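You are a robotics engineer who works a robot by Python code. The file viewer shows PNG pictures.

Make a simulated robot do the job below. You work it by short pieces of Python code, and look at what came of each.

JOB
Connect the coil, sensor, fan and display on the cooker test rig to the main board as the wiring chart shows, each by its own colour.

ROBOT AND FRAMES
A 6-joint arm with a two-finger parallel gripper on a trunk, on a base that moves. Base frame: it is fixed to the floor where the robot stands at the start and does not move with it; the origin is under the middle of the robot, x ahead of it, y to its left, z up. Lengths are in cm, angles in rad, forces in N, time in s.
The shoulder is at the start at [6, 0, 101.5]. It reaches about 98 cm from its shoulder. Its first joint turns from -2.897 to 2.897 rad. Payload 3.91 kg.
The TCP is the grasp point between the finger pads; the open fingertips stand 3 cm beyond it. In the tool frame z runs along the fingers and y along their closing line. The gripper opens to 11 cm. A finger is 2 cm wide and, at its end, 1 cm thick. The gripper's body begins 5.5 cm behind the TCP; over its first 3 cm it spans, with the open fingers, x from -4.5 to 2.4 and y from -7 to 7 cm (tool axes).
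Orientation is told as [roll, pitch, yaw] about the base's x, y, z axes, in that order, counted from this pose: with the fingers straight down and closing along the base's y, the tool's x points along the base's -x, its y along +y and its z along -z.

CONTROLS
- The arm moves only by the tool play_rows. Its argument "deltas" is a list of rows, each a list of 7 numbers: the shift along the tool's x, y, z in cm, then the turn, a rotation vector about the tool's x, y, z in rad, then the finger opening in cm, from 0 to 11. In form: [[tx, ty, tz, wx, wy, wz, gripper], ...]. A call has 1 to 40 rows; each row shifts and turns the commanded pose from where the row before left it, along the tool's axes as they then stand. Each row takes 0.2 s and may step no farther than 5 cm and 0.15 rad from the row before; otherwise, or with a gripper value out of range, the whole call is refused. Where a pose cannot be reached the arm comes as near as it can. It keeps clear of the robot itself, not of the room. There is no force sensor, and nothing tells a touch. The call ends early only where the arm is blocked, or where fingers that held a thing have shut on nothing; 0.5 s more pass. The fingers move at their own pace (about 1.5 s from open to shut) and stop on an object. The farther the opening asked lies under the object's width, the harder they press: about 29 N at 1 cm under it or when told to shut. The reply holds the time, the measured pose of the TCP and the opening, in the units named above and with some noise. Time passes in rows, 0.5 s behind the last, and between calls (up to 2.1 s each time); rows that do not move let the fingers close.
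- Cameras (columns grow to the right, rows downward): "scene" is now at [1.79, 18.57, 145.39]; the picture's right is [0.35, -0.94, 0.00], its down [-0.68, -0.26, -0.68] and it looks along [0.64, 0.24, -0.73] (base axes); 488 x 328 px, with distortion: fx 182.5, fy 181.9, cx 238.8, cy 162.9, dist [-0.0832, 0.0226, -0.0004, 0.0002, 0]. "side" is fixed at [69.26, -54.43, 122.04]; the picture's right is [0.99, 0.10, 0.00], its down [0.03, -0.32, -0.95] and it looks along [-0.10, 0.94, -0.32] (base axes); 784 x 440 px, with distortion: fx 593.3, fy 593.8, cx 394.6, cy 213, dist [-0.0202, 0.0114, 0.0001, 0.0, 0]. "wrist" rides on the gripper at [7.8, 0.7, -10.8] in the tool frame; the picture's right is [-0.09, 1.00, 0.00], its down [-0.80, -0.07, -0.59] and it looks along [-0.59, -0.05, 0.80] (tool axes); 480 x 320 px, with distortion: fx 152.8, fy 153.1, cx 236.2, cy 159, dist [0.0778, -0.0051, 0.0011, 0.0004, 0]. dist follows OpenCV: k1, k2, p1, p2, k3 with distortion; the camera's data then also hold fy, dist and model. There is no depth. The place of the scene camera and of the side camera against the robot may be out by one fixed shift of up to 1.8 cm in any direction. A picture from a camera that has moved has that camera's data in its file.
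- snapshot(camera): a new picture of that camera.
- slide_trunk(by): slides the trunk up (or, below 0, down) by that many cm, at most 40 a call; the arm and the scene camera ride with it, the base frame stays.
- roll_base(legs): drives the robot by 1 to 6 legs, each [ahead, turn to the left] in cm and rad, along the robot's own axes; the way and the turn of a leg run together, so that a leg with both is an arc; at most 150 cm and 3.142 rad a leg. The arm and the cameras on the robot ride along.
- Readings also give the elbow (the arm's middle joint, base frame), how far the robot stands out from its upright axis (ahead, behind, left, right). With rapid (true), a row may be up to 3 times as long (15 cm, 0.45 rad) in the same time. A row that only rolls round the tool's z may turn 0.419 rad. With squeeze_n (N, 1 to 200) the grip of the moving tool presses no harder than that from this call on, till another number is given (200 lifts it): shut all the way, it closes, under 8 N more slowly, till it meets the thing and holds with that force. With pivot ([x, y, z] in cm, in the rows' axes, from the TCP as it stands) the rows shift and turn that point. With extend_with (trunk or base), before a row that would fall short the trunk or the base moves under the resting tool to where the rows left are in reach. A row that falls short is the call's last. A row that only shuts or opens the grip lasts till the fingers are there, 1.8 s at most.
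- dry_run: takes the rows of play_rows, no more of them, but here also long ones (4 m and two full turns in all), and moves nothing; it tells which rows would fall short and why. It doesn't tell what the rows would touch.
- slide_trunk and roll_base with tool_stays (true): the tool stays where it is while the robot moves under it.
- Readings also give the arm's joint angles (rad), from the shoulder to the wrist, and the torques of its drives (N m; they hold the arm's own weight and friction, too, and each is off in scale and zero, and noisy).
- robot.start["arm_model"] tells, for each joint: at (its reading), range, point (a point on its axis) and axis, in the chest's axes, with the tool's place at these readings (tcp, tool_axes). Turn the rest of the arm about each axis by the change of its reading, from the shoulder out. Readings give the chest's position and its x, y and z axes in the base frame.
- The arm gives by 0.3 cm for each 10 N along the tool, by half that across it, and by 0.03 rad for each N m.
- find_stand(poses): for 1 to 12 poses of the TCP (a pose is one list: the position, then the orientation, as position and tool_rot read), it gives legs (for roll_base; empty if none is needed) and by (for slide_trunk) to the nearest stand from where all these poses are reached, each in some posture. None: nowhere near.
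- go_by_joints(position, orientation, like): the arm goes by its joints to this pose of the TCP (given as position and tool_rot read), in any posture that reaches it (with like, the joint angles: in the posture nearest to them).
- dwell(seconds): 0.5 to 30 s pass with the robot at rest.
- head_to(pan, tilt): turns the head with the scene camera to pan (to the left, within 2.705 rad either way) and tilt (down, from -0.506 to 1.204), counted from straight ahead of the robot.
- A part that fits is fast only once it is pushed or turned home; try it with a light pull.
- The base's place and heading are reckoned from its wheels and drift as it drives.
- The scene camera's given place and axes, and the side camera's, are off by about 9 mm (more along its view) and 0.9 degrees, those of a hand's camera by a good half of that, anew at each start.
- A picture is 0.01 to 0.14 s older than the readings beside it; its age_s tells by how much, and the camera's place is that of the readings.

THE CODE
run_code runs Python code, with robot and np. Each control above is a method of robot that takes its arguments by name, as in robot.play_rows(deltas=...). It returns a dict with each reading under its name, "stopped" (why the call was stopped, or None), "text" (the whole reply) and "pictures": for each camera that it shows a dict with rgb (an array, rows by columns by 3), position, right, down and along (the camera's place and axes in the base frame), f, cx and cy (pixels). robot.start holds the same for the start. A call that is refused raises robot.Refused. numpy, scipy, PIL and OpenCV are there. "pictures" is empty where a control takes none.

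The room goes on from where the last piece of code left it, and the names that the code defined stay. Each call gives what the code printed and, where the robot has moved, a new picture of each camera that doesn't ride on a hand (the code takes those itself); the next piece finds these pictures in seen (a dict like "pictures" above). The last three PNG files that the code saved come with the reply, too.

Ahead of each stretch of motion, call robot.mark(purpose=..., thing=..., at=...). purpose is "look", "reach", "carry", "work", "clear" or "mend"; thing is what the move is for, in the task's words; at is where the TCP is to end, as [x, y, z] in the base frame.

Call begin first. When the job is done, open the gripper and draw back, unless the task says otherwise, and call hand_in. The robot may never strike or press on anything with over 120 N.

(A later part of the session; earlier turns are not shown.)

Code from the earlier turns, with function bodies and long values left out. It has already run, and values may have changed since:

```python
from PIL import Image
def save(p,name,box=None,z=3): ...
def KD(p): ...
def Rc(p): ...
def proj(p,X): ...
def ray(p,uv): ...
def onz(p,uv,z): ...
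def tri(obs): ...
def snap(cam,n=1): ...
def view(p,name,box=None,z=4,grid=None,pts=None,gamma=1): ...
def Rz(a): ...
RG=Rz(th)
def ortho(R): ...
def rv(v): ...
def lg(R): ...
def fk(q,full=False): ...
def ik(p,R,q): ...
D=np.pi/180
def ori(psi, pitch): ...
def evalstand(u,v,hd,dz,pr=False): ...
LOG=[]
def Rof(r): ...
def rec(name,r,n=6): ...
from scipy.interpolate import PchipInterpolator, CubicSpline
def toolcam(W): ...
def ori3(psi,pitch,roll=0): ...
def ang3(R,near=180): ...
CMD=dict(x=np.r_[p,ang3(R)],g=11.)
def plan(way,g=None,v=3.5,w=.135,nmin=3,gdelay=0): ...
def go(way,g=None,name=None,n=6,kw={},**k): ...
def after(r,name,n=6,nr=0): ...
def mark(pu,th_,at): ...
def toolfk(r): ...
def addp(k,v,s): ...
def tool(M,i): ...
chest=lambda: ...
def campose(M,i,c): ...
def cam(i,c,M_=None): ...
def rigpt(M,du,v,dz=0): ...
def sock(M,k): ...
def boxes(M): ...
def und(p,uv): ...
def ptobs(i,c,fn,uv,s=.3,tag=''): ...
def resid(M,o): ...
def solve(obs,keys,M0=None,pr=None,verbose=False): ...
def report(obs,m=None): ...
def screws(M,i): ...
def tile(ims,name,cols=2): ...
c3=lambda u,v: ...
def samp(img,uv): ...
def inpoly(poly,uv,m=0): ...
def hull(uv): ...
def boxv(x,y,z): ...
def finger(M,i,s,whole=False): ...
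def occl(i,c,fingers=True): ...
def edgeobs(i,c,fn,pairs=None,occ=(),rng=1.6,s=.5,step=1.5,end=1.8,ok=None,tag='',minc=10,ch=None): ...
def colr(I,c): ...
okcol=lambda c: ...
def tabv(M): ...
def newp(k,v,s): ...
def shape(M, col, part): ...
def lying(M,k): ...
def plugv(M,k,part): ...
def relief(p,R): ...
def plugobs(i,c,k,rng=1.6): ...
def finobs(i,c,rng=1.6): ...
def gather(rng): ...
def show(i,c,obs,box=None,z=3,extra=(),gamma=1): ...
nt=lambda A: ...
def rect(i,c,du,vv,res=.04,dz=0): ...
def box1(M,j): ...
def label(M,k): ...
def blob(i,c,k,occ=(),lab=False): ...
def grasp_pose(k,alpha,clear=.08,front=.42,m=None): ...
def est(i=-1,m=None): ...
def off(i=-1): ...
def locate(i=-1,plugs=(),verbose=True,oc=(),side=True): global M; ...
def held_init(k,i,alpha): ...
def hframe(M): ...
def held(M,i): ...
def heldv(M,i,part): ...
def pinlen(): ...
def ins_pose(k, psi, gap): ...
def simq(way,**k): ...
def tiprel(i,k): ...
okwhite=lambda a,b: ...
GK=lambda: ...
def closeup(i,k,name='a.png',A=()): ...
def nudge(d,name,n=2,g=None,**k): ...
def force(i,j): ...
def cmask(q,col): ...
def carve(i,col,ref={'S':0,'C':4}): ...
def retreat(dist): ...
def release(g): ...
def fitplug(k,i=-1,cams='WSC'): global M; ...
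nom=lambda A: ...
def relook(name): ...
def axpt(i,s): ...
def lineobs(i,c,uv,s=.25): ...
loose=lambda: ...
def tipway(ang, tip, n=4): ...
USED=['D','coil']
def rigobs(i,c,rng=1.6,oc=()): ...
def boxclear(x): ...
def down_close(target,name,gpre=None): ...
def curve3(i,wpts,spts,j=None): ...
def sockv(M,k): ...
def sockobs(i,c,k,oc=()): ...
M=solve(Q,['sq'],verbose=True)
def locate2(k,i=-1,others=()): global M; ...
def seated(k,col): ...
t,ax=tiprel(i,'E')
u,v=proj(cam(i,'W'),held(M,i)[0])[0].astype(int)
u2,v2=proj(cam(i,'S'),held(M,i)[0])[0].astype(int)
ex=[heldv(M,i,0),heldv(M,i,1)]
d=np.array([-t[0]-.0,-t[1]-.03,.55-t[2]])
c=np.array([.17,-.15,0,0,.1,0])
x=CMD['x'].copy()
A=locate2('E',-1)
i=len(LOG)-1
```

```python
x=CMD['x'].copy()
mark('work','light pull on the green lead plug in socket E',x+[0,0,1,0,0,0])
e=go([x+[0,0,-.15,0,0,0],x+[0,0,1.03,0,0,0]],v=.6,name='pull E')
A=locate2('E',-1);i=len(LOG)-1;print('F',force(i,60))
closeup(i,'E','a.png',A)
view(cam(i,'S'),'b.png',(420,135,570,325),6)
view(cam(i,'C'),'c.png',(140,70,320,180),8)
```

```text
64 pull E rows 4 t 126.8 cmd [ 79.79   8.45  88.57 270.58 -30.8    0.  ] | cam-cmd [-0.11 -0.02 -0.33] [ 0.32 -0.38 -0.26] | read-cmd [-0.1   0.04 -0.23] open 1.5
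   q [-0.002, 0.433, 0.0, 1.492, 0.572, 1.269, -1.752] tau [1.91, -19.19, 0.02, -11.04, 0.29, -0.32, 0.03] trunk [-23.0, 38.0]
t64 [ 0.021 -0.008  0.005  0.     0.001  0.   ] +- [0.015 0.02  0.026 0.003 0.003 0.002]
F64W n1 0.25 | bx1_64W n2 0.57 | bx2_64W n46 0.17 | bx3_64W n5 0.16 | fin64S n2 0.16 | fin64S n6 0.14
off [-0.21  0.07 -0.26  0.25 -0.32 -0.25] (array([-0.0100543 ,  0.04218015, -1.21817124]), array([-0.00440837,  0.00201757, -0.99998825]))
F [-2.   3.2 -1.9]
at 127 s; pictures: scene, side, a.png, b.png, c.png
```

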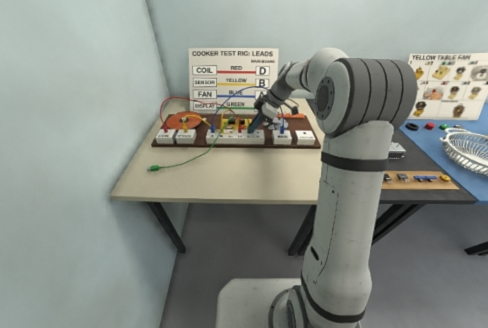

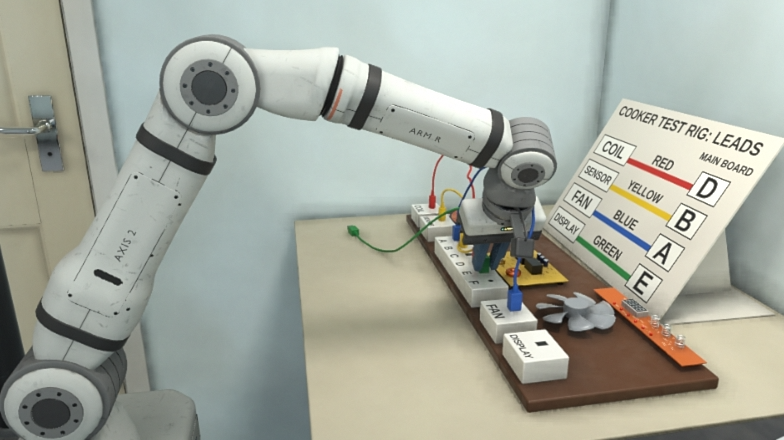

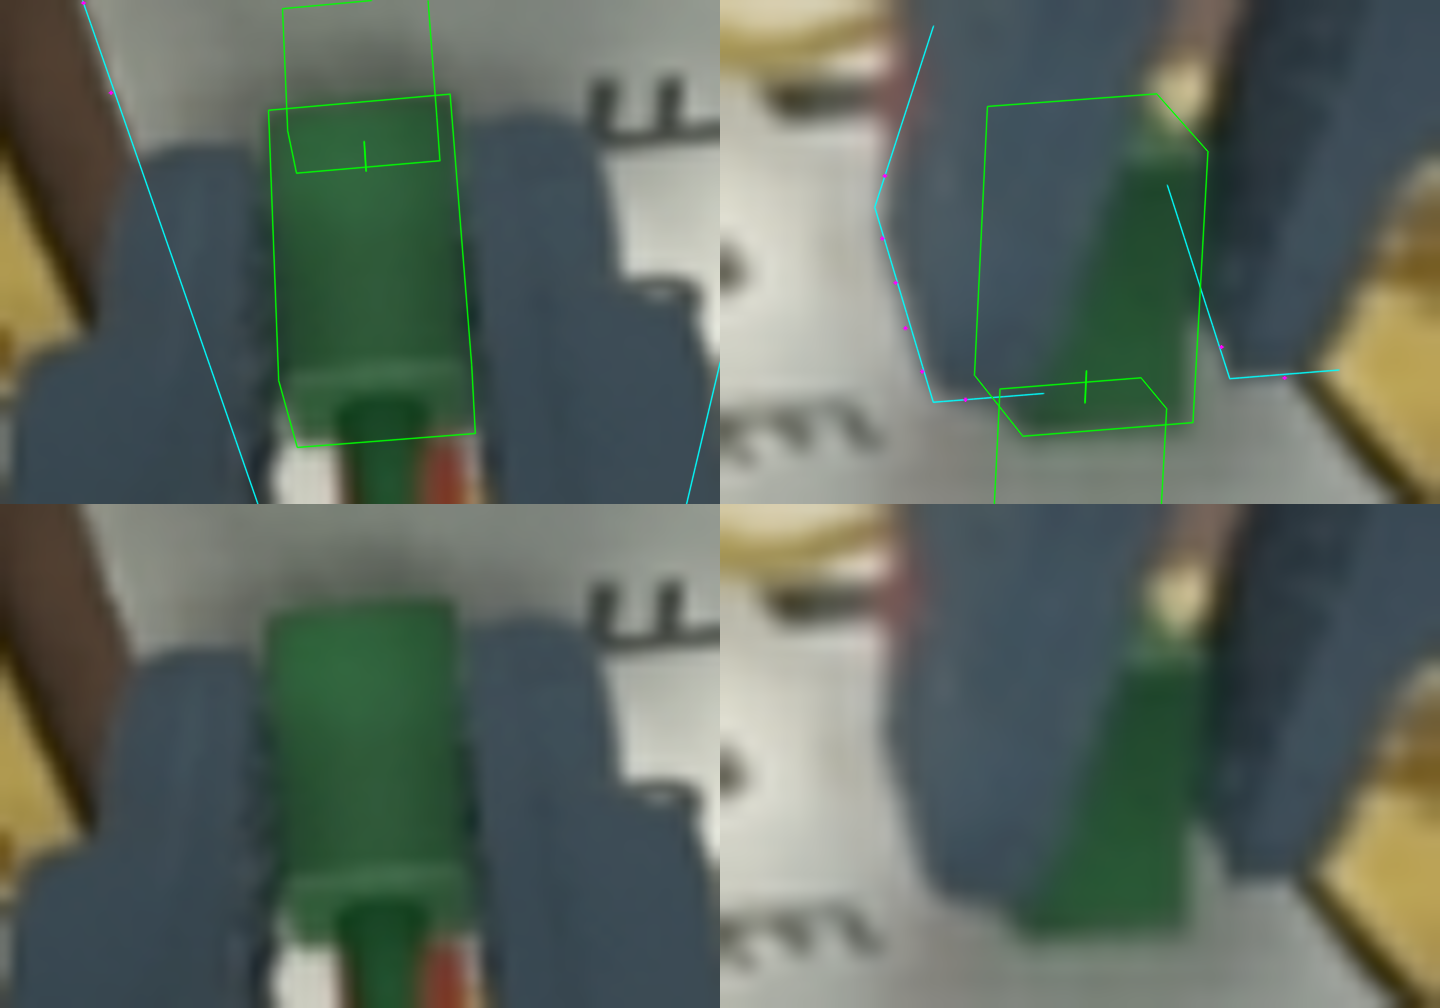

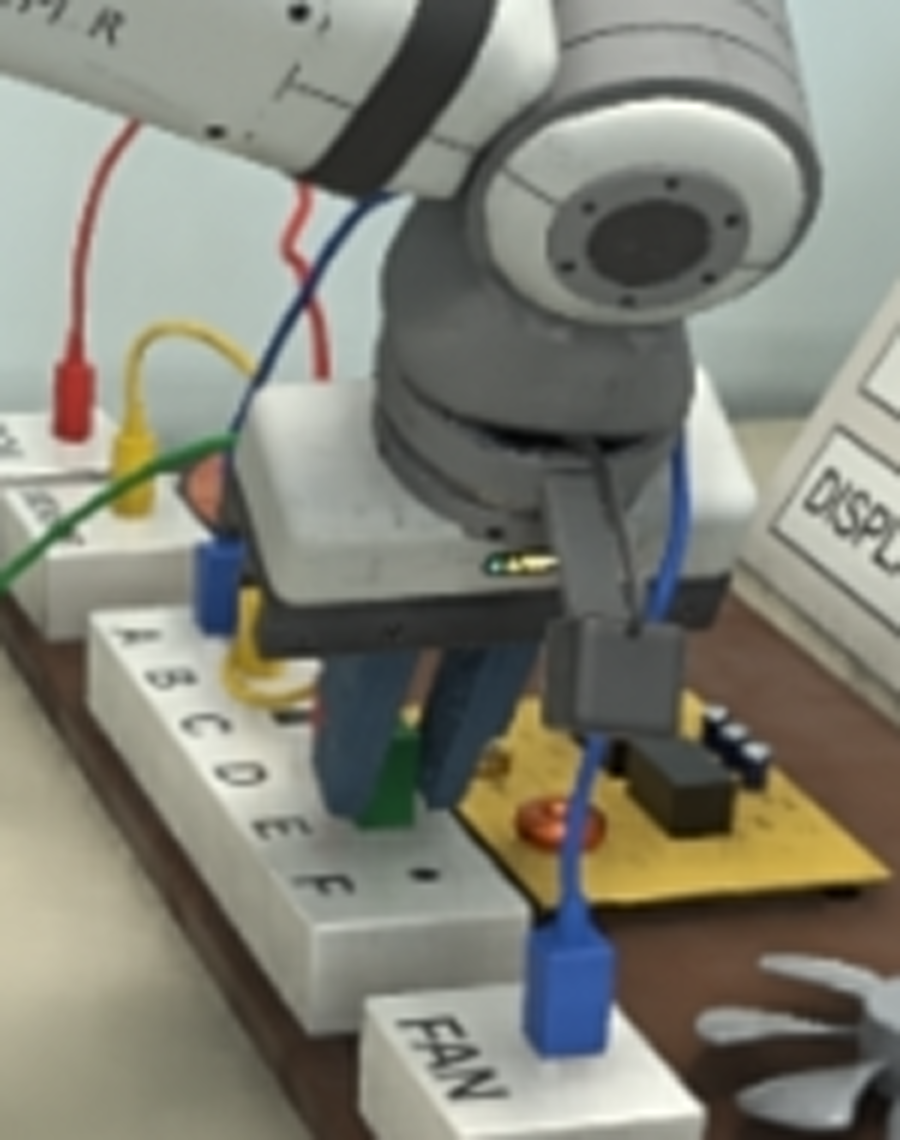

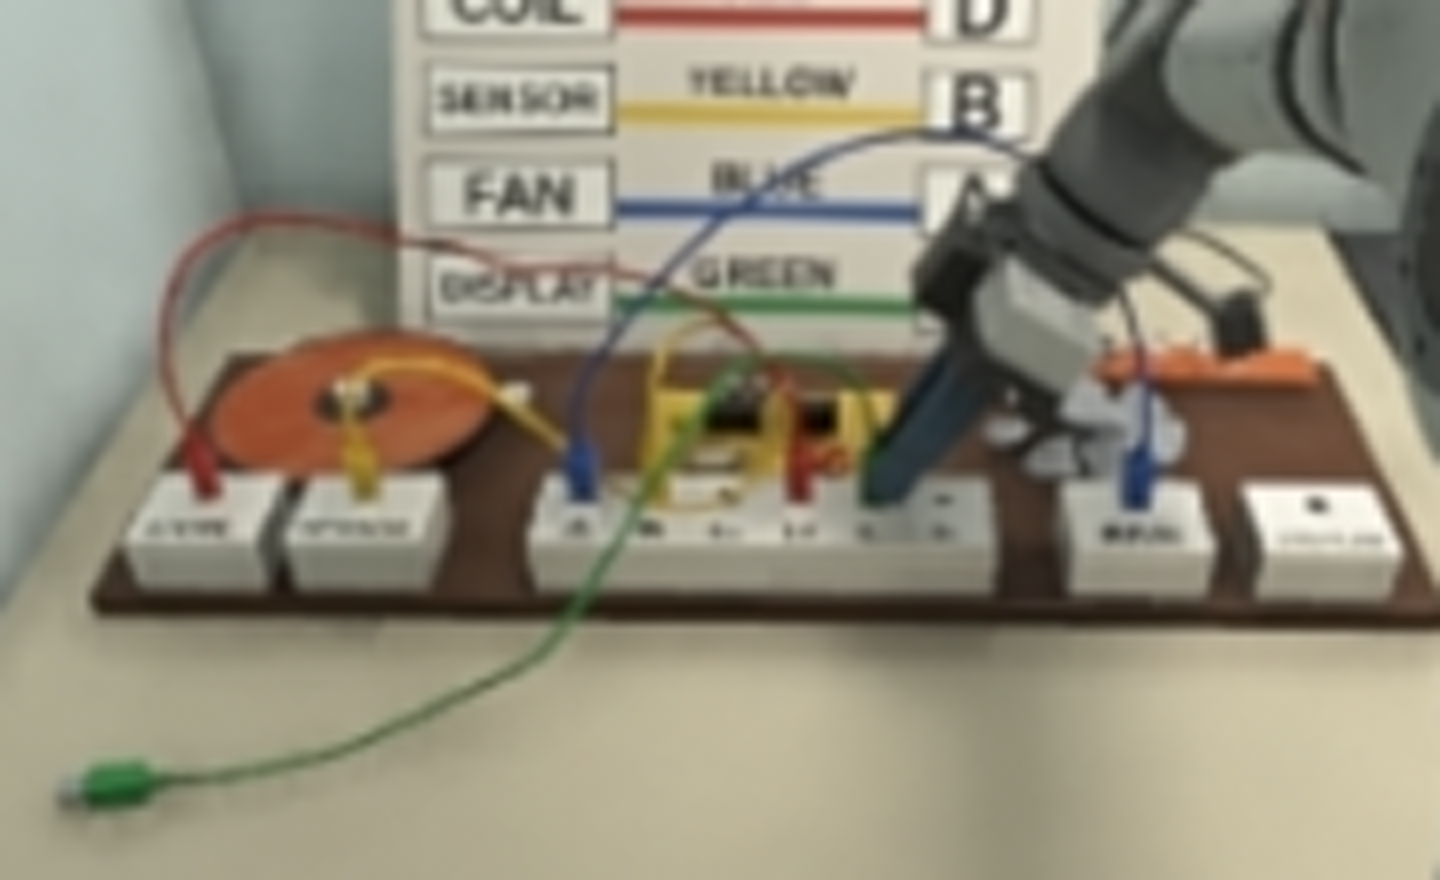

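```python
for a,b in ((12,8),(23,19),(30,26),(37,33),(45,42),(54,49),(64,60),(64,58)): print(LOG[a]['name'],force(a,b),off(a).round(2))
i=64
pS=cam(i,'S');pC=cam(i,'C')
tile([view(pS,None,(335,215,385,255),14,5),view(pC,None,(138,155,178,187),17,5)],'a.png')
view(cam(i,'W'),'b.png',None,2)
# blue lead in 3D
```

```text
pull D2 [-1.2 -0.1 -6.5] [-0.27  0.02 -0.29 -0.2   0.24 -0.27]
pull coil [-3.7  0.1 -2.2] [-0.39  0.1  -0.19 -0.1   0.22 -0.13]
pull B [-3.1 -1.1 -5.2] [-0.25  0.01 -0.3  -0.09  0.35  0.  ]
pull sensor [ 1.5  2.9 -1. ] [-0.26  0.1  -0.31  0.14 -0.07 -0.02]
pull A [-0.5 -3.  -3.2] [-0.19 -0.02 -0.31 -0.27  0.    0.03]
pull fan [-0.6  0.2 -9.6] [-0.18 -0.04 -0.24  0.21  0.3  -0.1 ]
pull E [-2.   3.2 -1.9] [-0.21  0.07 -0.26  0.25 -0.32 -0.25]
pull E [-1.7  3.5 -4.5] [-0.21  0.07 -0.26  0.25 -0.32 -0.25]
at 127 s; pictures: a.png, b.png
```

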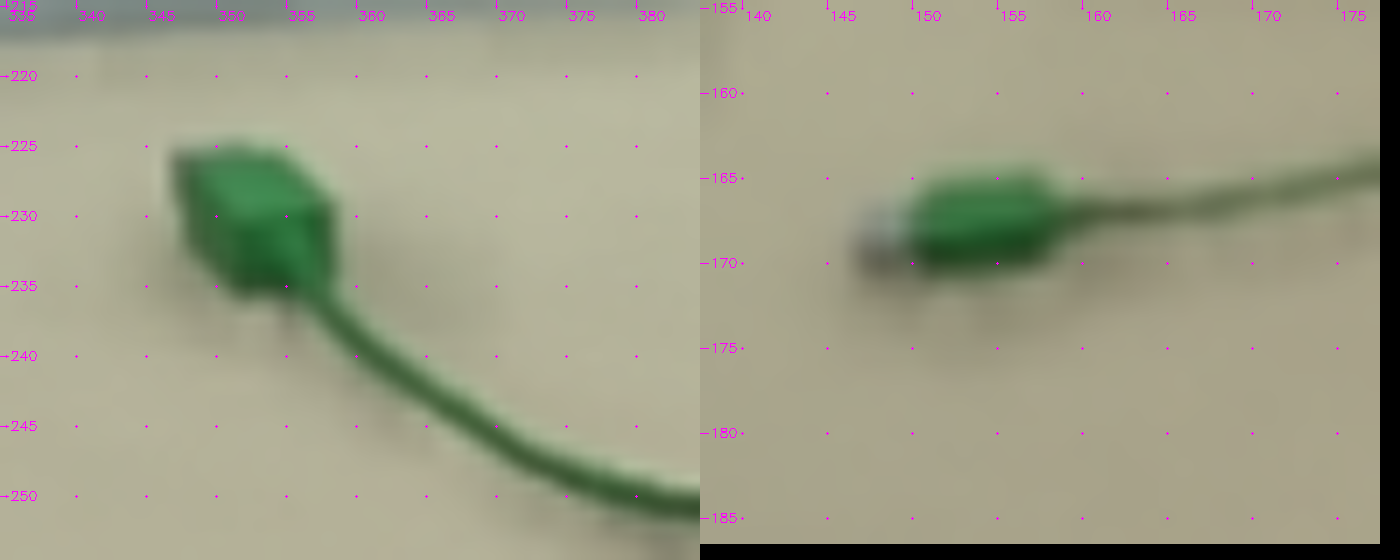

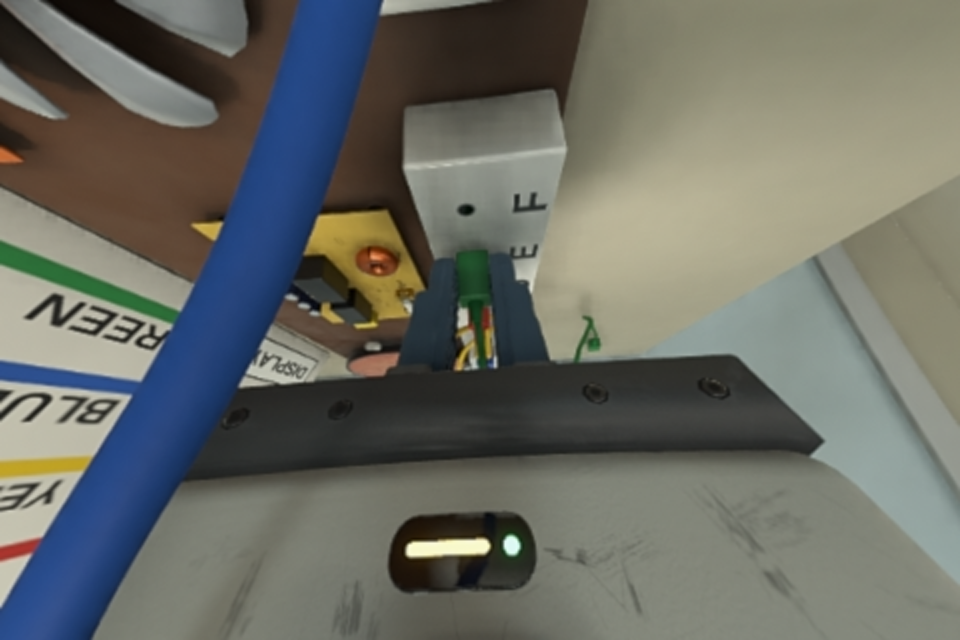

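```python
x=CMD['x'].copy()
way=[x+[-.1,-1.7,0,0,0,0],x+[-2.2,-1.9,0,0,0,0],x+[-5,-1.6,0,0,0,0],x+[-8,-.3,0,0,2,0]]
P=simq(way,v=1.6);print(P.round(2))
mark('clear','green lead plug in socket E',way[-1])
release(2.7)
e=go(way,v=1.6,name='out E');i=len(LOG)-1
view(cam(i,'S'),'a.png',(330,125,570,325),5)
view(cam(i,'C'),'b.png',(140,70,320,180),8)
view(cam(i,'W'),'c.png',None,2)
```

```text
rows 8 margin 0.72 min|q6| 1.19 max dq 0.06 max v 10.5 max u 86.0 min z 85.46 min z over rig 85.47 end q [-0.01  0.24  0.    1.76  0.55  1.19 -1.77]
[[ 79.78   7.83  88.57 270.58 -30.8    0.  ]
 [ 79.55   6.69  88.57 270.58 -30.8    0.  ]
 [ 78.     6.56  88.57 270.58 -30.8    0.  ]
 [ 76.45   6.62  88.57 270.58 -30.8    0.  ]
 [ 74.92   6.83  88.57 270.58 -30.8    0.  ]
 [ 73.43   7.27  88.57 270.58 -30.29   0.  ]
 [ 72.32   7.83  88.57 270.58 -29.34   0.  ]
 [ 71.79   8.15  88.57 270.58 -28.8    0.  ]]
open 2.71 None
65 out E rows 8 t 129.7 cmd [ 71.79   8.15  88.57 270.58 -28.8    0.  ] | cam-cmd [-0.08 -0.06 -0.07] [ 0.14 -0.42  0.12] | read-cmd [-0.14  0.04 -0.07] open 2.71
   q [-0.012, 0.232, 0.0, 1.77, 0.553, 1.185, -1.777] tau [0.4, -14.06, 0.32, -9.22, 0.51, 0.26, -0.02] trunk [-23.0, 38.0]
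at 130 s; pictures: scene, side, a.png, b.png, c.png
```

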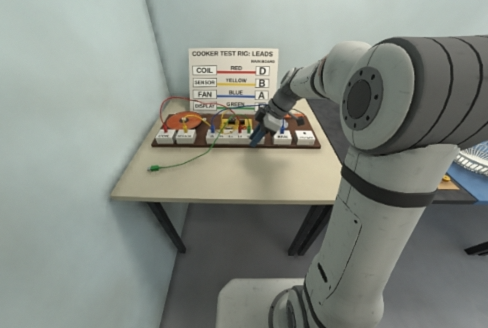

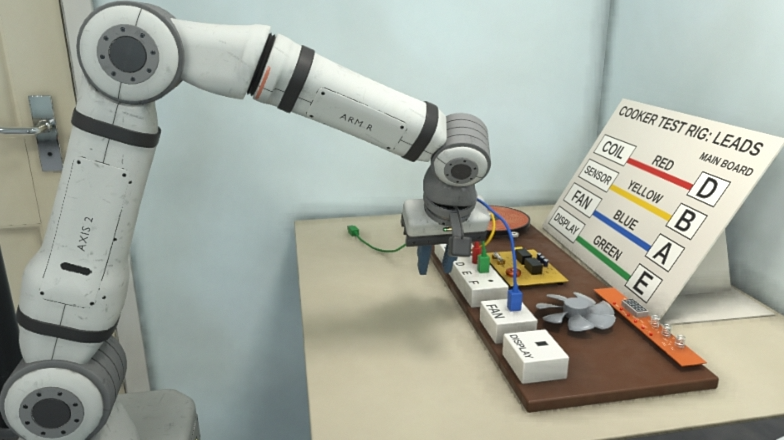

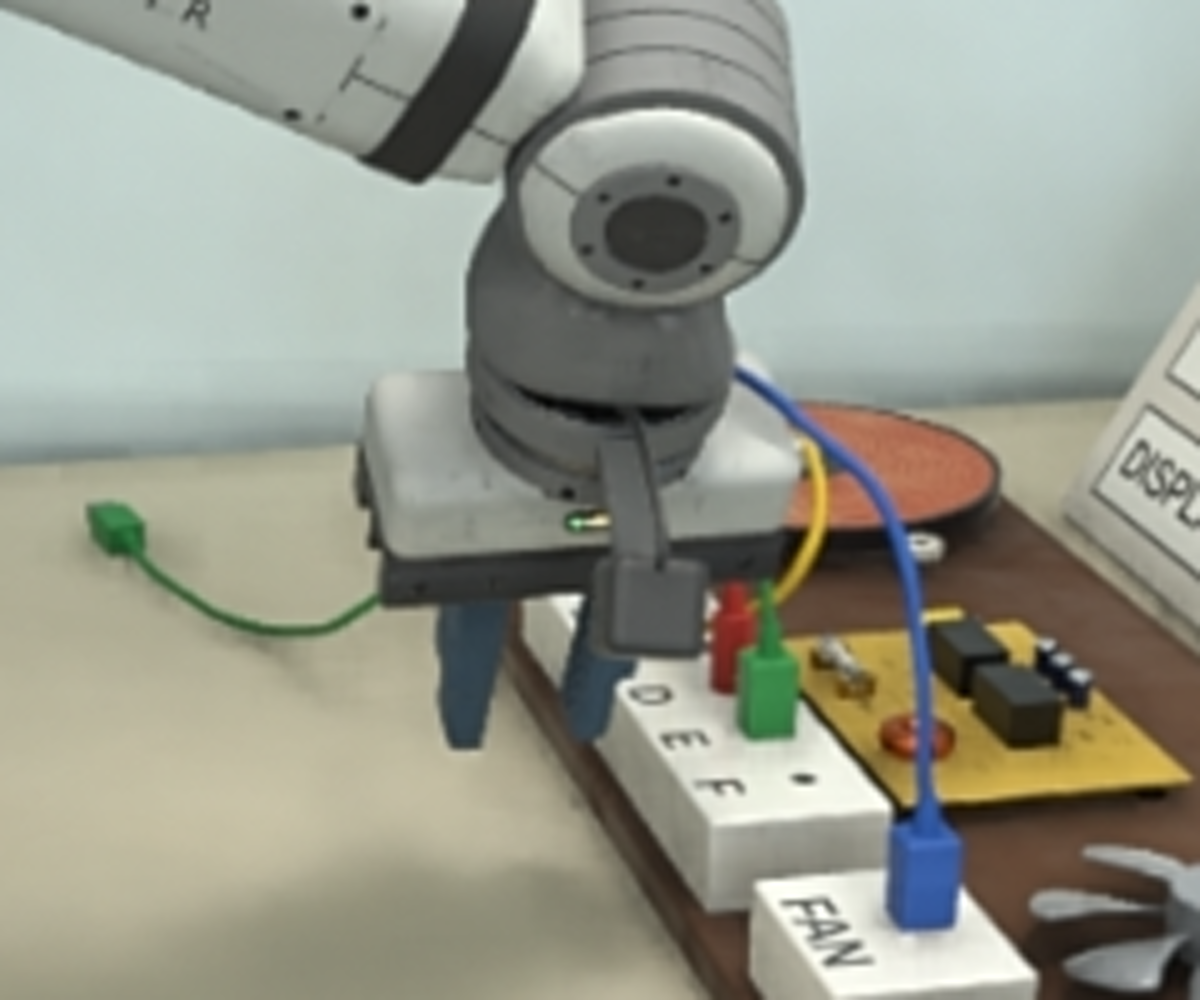

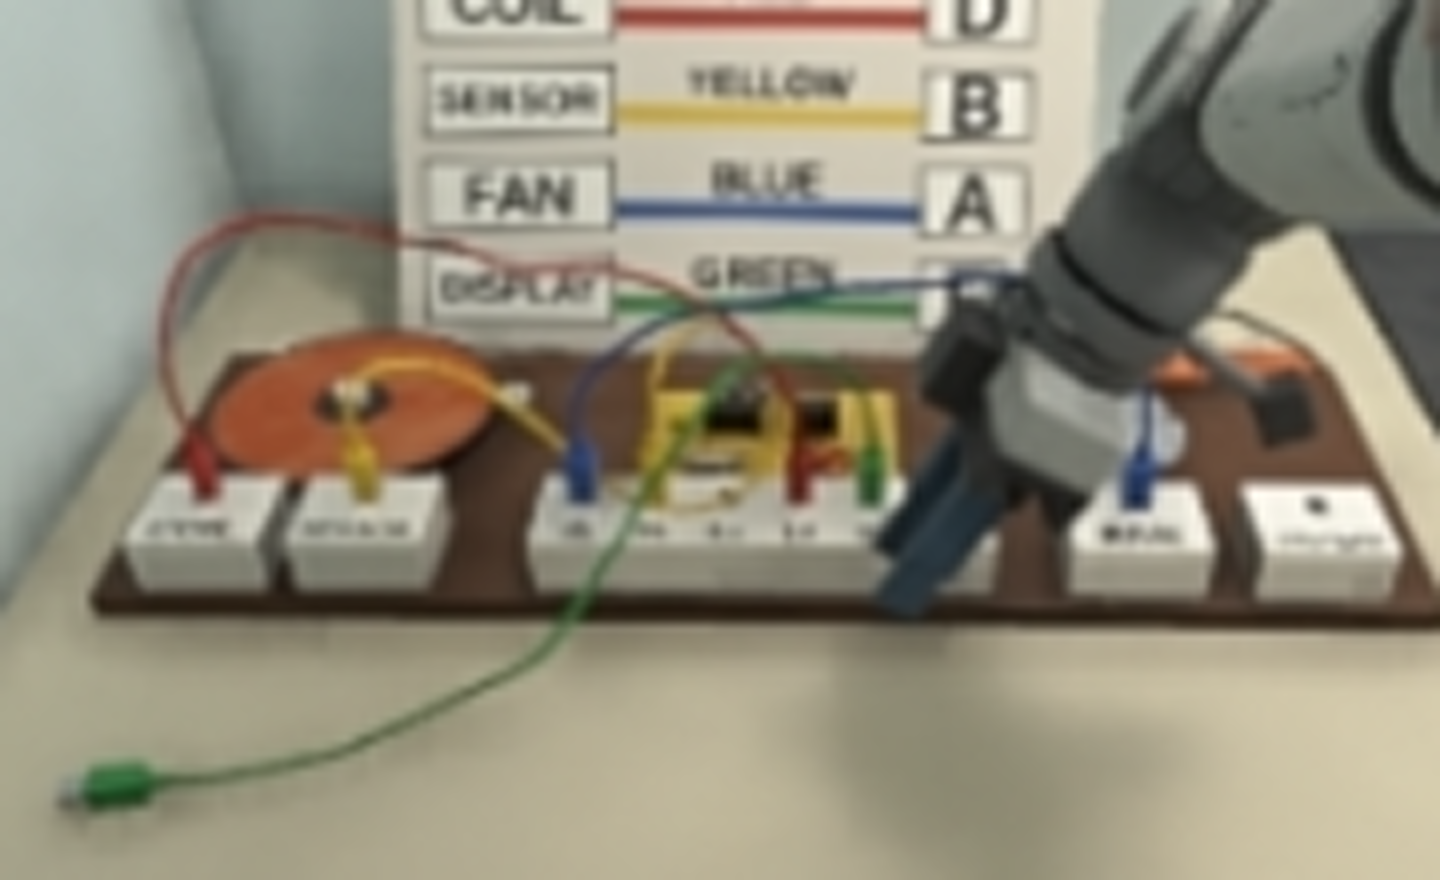

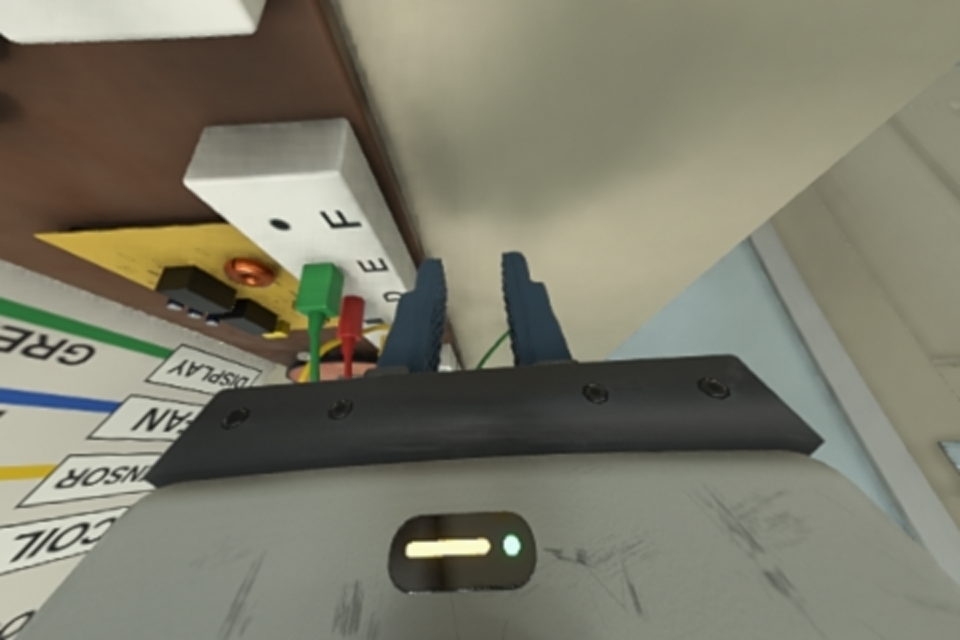

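```python
def lying(M,k):
    x=M[k];u,v,a=x[:3];z=M['tab'][2]+(M['usb'][2]/2 if k[0] in 'bg' else M['rnd'][1]*.97)
    if len(x)==3: return np.array([u,v,z]),Rz(a)
    return np.array([u,v,z+x[3]]),Rz(a)@rv([0,x[4],0])@rv([x[5],0,0])
e=rec('out E 2',LOG[-1]['r'],16);e['cmd']=CMD['x'].copy();i=len(LOG)-1
pS=cam(i,'S');pC=cam(i,'C')
print(tri([(pS,np.array([353,230.3])),(pC,np.array([154.2,167.4]))]))
print(onz(pC,np.array([[150,168.]]),80.65),onz(pC,np.array([[158.5,167.]]),80.9))
p=onz(pC,np.array([[150.3,168.]]),80.65)[0]
newp('gL2',[p[0],p[1],104*D,0.05,.1,0],[.5,.5,.15,.3,.15,.15])
locate(i,verbose=False)
B=fitplug('gL2',i,'SC');B=fitplug('gL2',i,'SC');print(M['gL2'][2]/D,M['gL2'][4:]/D,[plugv(M,'gL2',j)[:,2].min() for j in(0,1)])
ex=[plugv(M,'gL2',0),plugv(M,'gL2',1)]
tile([show(i,'S',B,(335,215,385,255),14,ex),show(i,'C',B,(138,155,178,187),17,ex),view(pS,None,(335,215,385,255),14),view(pC,None,(138,155,178,187),17)],'a.png')
view(cam(64,'S'),'b.png',(340,190,480,270),9,10)
view(cam(64,'C'),'c.png',(140,100,260,180),10,10)
```

```text
(array([62.93978189, 43.03363325, 80.753791  ]), [array([ 0.2, -0.3]), array([0. , 0.2])])
[[62.80017789 44.55863476 80.65      ]] [[63.13704606 41.51934906 80.9       ]]
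gL2 [62.705 44.221  1.759 -0.027  0.034  0.045] +- [0.237 0.192 0.124 0.237 0.121 0.141]
gL266S n2 0.09 | gL266C n8 0.15
gL2 [62.709 44.243  1.772 -0.051  0.036  0.052] +- [0.238 0.197 0.125 0.242 0.12  0.139]
gL266S n2 0.10 | gL266C n8 0.14
101.54996880786382 [2.04845403 2.99719798] [np.float64(79.88295035677223), np.float64(80.1654229067506)]
at 130 s; pictures: a.png, b.png, c.png
```

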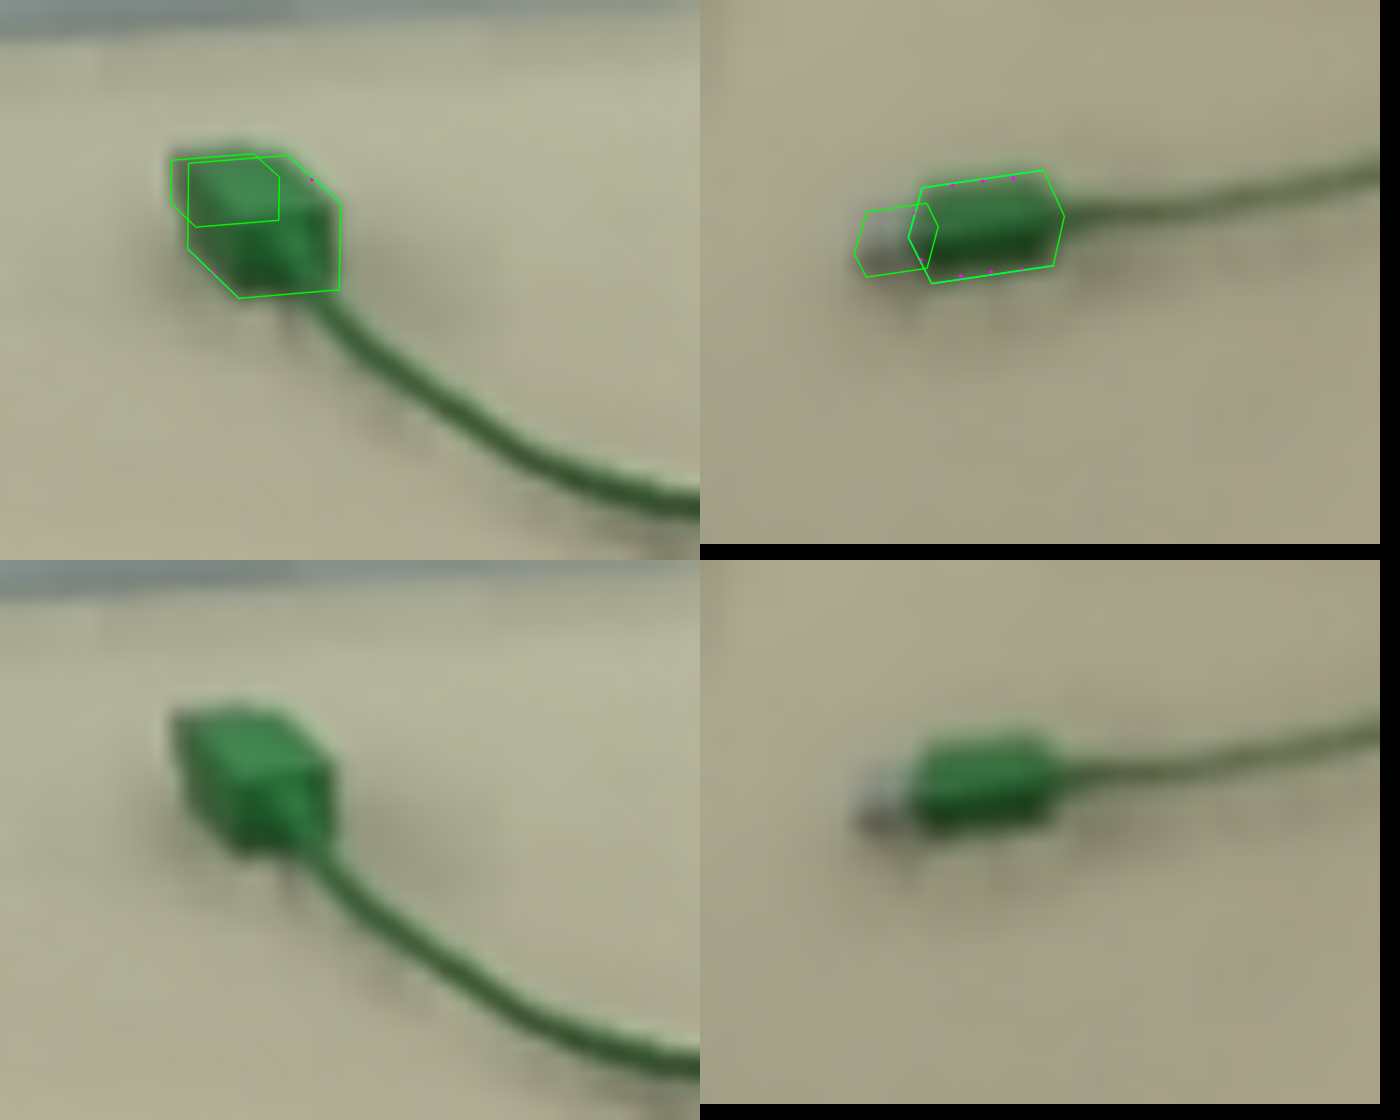

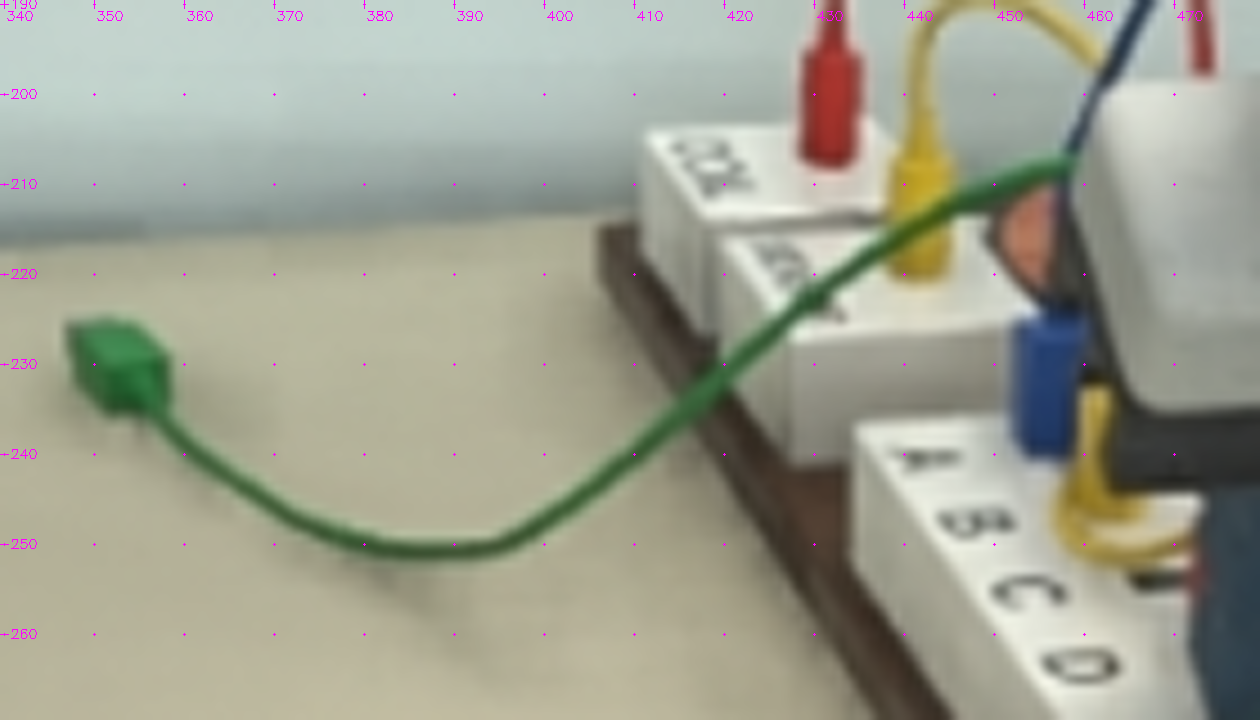

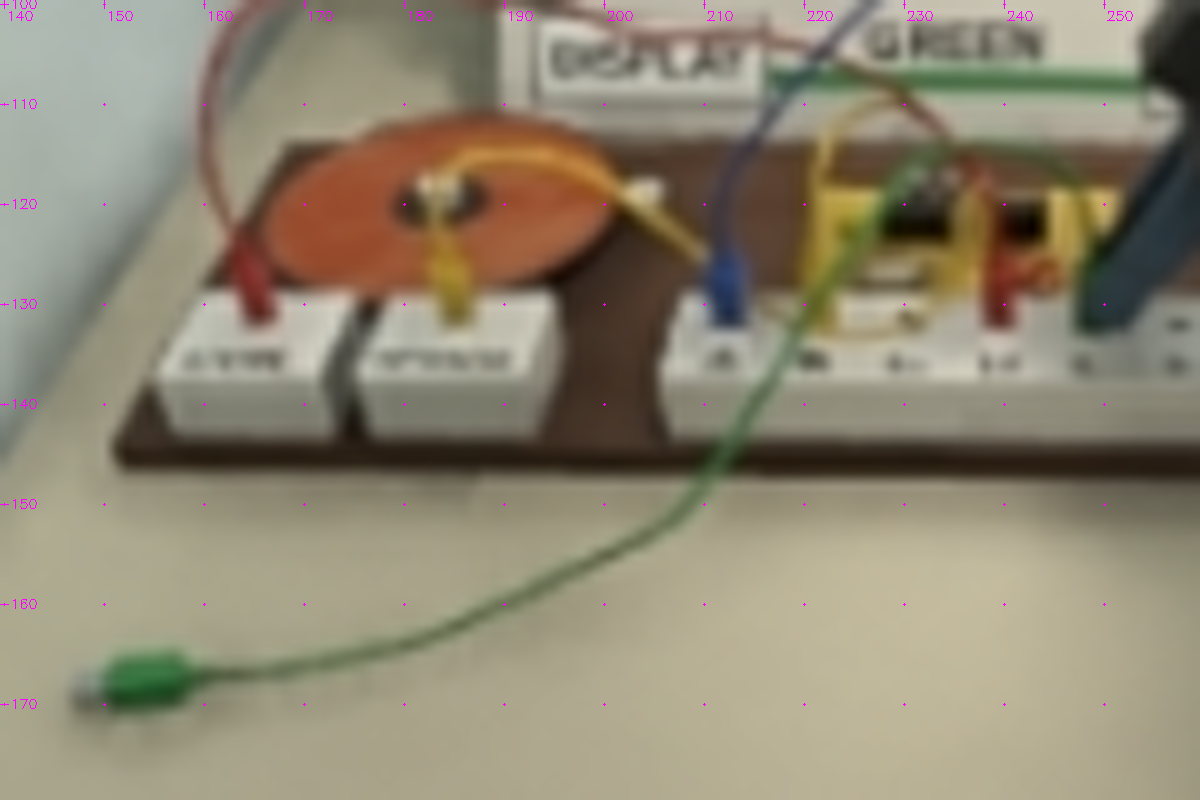

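```python
def poly(p,n=300):
    p=np.array(p,float);s=np.r_[0,np.cumsum(np.linalg.norm(np.diff(p,axis=0),axis=1))];return PchipInterpolator(s,p)(np.linspace(0,s[-1],n))
def curve3(i,Cp,Sp):
    S=poly(Sp,150);out=[]
    for c in Cp:
        r=[tri([(cam(i,'C'),np.array(c,float)),(cam(i,'S'),s)]) for s in S];j=np.argmin([np.linalg.norm(np.r_[a[1][0],a[1][1]]) for a in r]);out.append(r[j][0]);print(c,r[j][0].round(1),r[j][1])
    return np.array(out)
GC=curve3(64,[(160,167.2),(170,166.3),(180,164.2),(190,160),(200,155),(207,151.2),(213,142.5),(220,131),(226,121.5),(231.5,115.3)],[(355.5,234.5),(360,239),(370,246),(380,250),(388,250.8),(395,250),(400,247),(410,239.7),(420,231),(430,222.5),(440,215),(450,210),(458,207.5)])
GC=poly(np.r_[GC,[[78.5,12.5,92],[79.5,10.5,88]]],80)
BC=poly([[79.3,24.4,88],[78.5,23,92.5],[76,18,95],[74.8,14,95.5],[76,7,95.5],[78.2,1,95.5],[79.4,-2,92],[79.6,-2.3,88]],80)
def cabclear(P,Cs):
    c,Cx=chest();q=np.array(LOG[-1]['r']['joint angles'])
    BX=[((-1,1),(-3.2,3.2),(-5.5,3)),((-2.4,2.4),(-6.1,6.1),(-11,-5.5)),((-4.5,0),(-1.4,1.4),(-10.5,-5.8)),((-3.5,3.5),(-3.5,3.5),(-23,-11)),((3,10.2),(-.8,2.3),(-15,-10.6))]
    for x in P:
        q,ok=ik(Cx.T@(RG@x[:3]-c),Cx.T@RG@ori3(*x[3:]),q);a,B,pts,axs=fk(q,True);pts=(pts@Cx.T+c)@RG
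        L=np.r_[np.linspace(pts[2],pts[4],30)];s=''
        for C_ in Cs:
            Y=(C_-x[:3])@ori3(*x[3:]);d=[np.linalg.norm(np.maximum(0,np.maximum(np.array(b)[:,0]-Y,Y-np.array(b)[:,1])),axis=1).min() for b in BX]
            s+=f' | {np.round(d,1)} arm {np.linalg.norm(C_[:,None]-L,axis=2).min():.1f}'
        print(x.round(1)[:5],s,pts[4].round(0))
M['gL2'][3:]=0
G=grasp_pose('gL2',32,.06,.65,{**M,'gL2':M['gL2'][:3]});print(G)
o_=np.array([-.25,.1,-.2,0,0,0]);pre=G+[0,0,1.8,-1,0,0]-o_
way=[[66.5,8.8,88.8,268,-24,0],[62,18,90.5,215,-3,0],[61,31,90.5,145,22,0],[62.7,38.7,88,106,49,0],pre]
P=simq(way);cabclear(P,[GC[8:],BC])
```

```text
(160, 167.2) [68.  44.3 75.7] [array([0., 0.]), array([ 0., -0.])]
(170, 166.3) [63.3 37.4 81.2] [array([-0., -0.]), array([-0.,  0.])]
(180, 164.2) [62.8 33.3 82.8] [array([-0., -0.]), array([-0.,  0.])]
(190, 160) [67.3 31.3 80.6] [array([0., 0.]), array([ 0., -0.])]
(200, 155) [68.5 27.7 82. ] [array([0. , 0.1]), array([ 0.1, -0.1])]
(207, 151.2) [69.1 25.1 83.4] [array([-0. , -0.1]), array([-0.1,  0.1])]
(213, 142.5) [70.9 23.  85.9] [array([-0. , -0.1]), array([-0.1,  0.1])]
(220, 131) [73.2 20.5 89.2] [array([-0., -0.]), array([-0.,  0.])]
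(226, 121.5) [75.4 18.5 91.7] [array([0. , 0.1]), array([ 0.1, -0.1])]
(231.5, 115.3) [77.1 16.6 93.1] [array([0. , 0.2]), array([ 0.2, -0.4])]
[ 63.45506736  40.59405995  82.4694725  101.54996881  58.           0.        ]
rows 28 margin 0.57 min|q6| 0.97 max dq 0.22 max v 44.0 max u 76.6 min z 82.03 min z over rig 92.35 end q [-0.53  0.42  0.    1.83  1.3   0.97  1.09]
[ 70.4   8.2  88.6 270.4 -27.8]  | [ 5.9  5.6  8.2 11.1 14.5] arm 21.8 | [2.9 0.  3.5 4.2 6.7] arm 13.8 [ 70.  -1. 107.]
[ 67.7   8.5  88.7 269.2 -25.6]  | [ 8.5  6.9 10.3 12.3 15.9] arm 22.7 | [5.2 2.  6.1 6.4 9.2] arm 15.6 [ 68.  -0. 107.]
[ 65.3   9.6  89.  264.1 -21. ]  | [10.4  8.3 11.7 13.4 17.2] arm 23.6 | [ 7.2  4.   8.   8.4 11.5] arm 17.7 [ 65.   2. 108.]
[ 64.3  10.8  89.4 257.1 -17.8]  | [10.4  9.  11.6 13.8 17.9] arm 24.1 | [ 8.   4.8  8.6  9.2 12.8] arm 18.8 [ 63.   5. 109.]
[ 63.7  12.   89.7 250.  -15.1]  | [10.2  9.4 11.4 13.9 18.4] arm 24.3 | [ 8.5  5.4  8.9  9.7 13.8] arm 19.6 [ 62.   7. 109.]
[ 63.2  13.2  89.9 242.8 -12.5]  | [ 9.9  9.8 11.1 13.9 18.9] arm 24.4 | [ 9.   5.9  9.1 10.  14.5] arm 20.1 [ 61.   9. 110.]
[ 62.8  14.5  90.1 235.5 -10.1]  | [ 9.7 10.  10.8 13.8 18.9] arm 24.3 | [ 9.3  6.3  9.3 10.3 15.1] arm 20.5 [ 61.  12. 110.]
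[ 62.4  15.7  90.3 228.3  -7.7]  | [ 9.5 10.1 10.6 13.8 18.8] arm 24.2 | [ 9.7  6.8  9.4 10.5 15.6] arm 20.8 [ 61.  14. 111.]
[ 62.2  16.9  90.5 221.   -5.2]  | [ 9.4 10.2 10.3 13.6 18.7] arm 24.1 | [10.1  7.2  9.5 10.6 16. ] arm 20.9 [ 61.  16. 111.]
[ 62.   18.2  90.5 213.8  -2.6]  | [ 9.1 10.2 10.  13.4 18.5] arm 23.8 | [10.5  7.7  9.6 10.7 16.3] arm 20.9 [ 61.  18. 111.]
[ 61.8  19.5  90.5 206.6   0. ]  | [ 8.8 10.3  9.8 13.2 18.3] arm 23.5 | [11.   8.2  9.8 10.8 16.6] arm 20.8 [ 62.  20. 111.]
[ 61.6  20.8  90.5 199.4   2.4]  | [ 8.4 10.4  9.6 13.1 18.3] arm 23.3 | [11.5  8.8  9.9 10.9 17. ] arm 20.8 [ 62.  21. 111.]
[ 61.5  22.2  90.5 192.1   4.8]  | [ 8.3 10.5  9.5 13.  18.2] arm 23.1 | [12.1  9.5 10.1 11.1 17.4] arm 20.7 [ 63.  23. 111.]
[ 61.4  23.5  90.5 184.8   7.1]  | [ 7.9 10.7  9.5 13.  18.3] arm 22.9 | [12.7 10.3 10.4 11.3 17.8] arm 20.7 [ 64.  24. 111.]
[ 61.3  24.9  90.5 177.5   9.4]  | [ 6.9 10.9  9.6 13.  18.4] arm 22.7 | [13.4 11.1 10.7 11.6 18.2] arm 20.5 [ 65.  25. 111.]
[ 61.2  26.2  90.5 170.3  11.8]  | [ 6.  11.2  9.7 13.1 18.6] arm 22.5 | [14.1 11.9 11.  11.9 18.6] arm 20.3 [ 65.  25. 111.]
[ 61.1  27.6  90.5 163.   14.4]  | [ 5.2 11.5  9.8 13.2 18.7] arm 22.2 | [14.8 12.8 11.3 12.2 18.9] arm 20.0 [ 66.  26. 110.]
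[ 61.   28.9  90.5 155.9  17.1]  | [ 4.7 11.8 10.1 13.3 18.8] arm 21.9 | [15.5 13.6 11.6 12.6 19.2] arm 19.7 [ 67.  26. 110.]
[ 61.   30.3  90.5 148.9  20.1]  | [ 4.5 12.1 10.3 13.4 18.7] arm 21.5 | [16.  14.  11.9 12.9 19.4] arm 19.2 [ 67.  27. 110.]
[ 61.   31.6  90.5 142.   23.5]  | [ 4.5 12.3 10.5 13.3 18.6] arm 20.9 | [16.2 14.  11.9 12.9 19.4] arm 18.7 [ 67.  27. 109.]
[ 61.1  32.8  90.4 135.3  27.2]  | [ 4.6 11.9 10.5 13.1 18.4] arm 20.1 | [16.2 13.6 11.8 12.5 19.1] arm 17.9 [ 68.  26. 109.]
[ 61.3  34.   90.1 128.7  31. ]  | [ 4.6 11.3 10.4 12.6 18. ] arm 19.1 | [16.1 13.  11.7 11.9 18.5] arm 16.9 [ 68.  26. 108.]
[ 61.6  35.2  89.8 122.3  35.2]  | [ 4.7 10.4 10.1 12.  17.4] arm 18.0 | [16.1 12.2 11.7 11.1 17.7] arm 15.8 [ 68.  25. 107.]
[ 61.9  36.4  89.3 116.   39.6]  | [ 4.9  9.4  8.9 11.3 16.6] arm 16.7 | [16.  11.5 11.9 10.  16.7] arm 14.7 [ 68.  25. 105.]
[ 62.3  37.7  88.7 110.2  44.5]  | [ 5.   8.2  7.4 10.3 15.5] arm 15.2 | [16.1 10.9 12.3  8.8 15.8] arm 13.5 [ 67.  24. 103.]
[ 62.8  39.   87.7 105.1  50.2]  | [ 5.   6.6  5.5  8.7 14. ] arm 13.4 | [16.2 10.6 12.9  7.2 14.7] arm 12.2 [ 67.  24. 101.]
[ 63.4  40.   85.7 101.8  55.4]  | [ 4.1  4.1  2.7  6.  11.4] arm 10.8 | [16.3 10.3 13.2  5.5 13.4] arm 10.9 [67. 23. 97.]
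[ 63.7  40.5  84.5 100.5  58. ]  | [3.3 2.6 1.2 4.4 9.9] arm 9.3 | [16.4 10.2 13.4  5.5 12.8] arm 10.5 [67. 23. 95.]
at 130 s; pictures: none, as the robot has not moved
```

```python
mark('reach','green lead, free plug',pre)
e=go(way,name='pre gL')
A=locate(-1,());i=len(LOG)-1
newp('gL3',M['gL2'][:3],[.5,.5,.15])
B=fitplug('gL3');print(M['gL3'],M['gL3'][2]/D)
u,v=proj(cam(i,'W'),lying(M,'gL3')[0])[0].astype(int)
Image.fromarray(show(i,'W',A+B,None,2)).save('a.png')
u2,v2=proj(cam(i,'S'),lying(M,'gL3')[0])[0].astype(int)
tile([show(i,'W',B,(u-35,v-25,u+35,v+35),10),show(i,'S',A+B,(u2-30,v2-35,u2+40,v2+25),10),show(i,'W',[],(u-35,v-25,u+35,v+35),10),show(i,'S',[],(u2-30,v2-35,u2+40,v2+25),10)],'b.png')
```

```text
67 pre gL rows 28 t 135.7 cmd [ 63.71  40.49  84.47 100.55  58.     0.  ] | cam-cmd [ 0.07 -0.08 -0.22] [-0.05  0.15 -0.23] | read-cmd [-0.18  0.08  0.06] open 2.71
   q [-0.536, 0.415, 0.0, 1.836, 1.307, 0.962, 1.077] tau [0.8, -17.49, 0.63, -8.58, 0.69, 0.43, 0.02] trunk [-23.0, 38.0]
t67 [ 0.039 -0.072  0.028 -0.002 -0.     0.002] +- [0.035 0.034 0.05  0.003 0.003 0.002]
bx0_67W n59 0.19 | bx1_67W n16 0.35
est [ 63.56  40.57  84.41 100.65  58.15  -0.19] off [-0.14  0.07 -0.06  0.1   0.15 -0.19]
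gL3 [62.585 44.377  1.785] +- [0.018 0.022 0.012]
gL367W n28 0.27 | gL3m67W n5 0.25 | gL367S n2 0.35 | gL367C n3 0.28
[62.58492492 44.37719843  1.7845314 ] 102.24611762764307
at 136 s; pictures: scene, side, a.png, b.png
```

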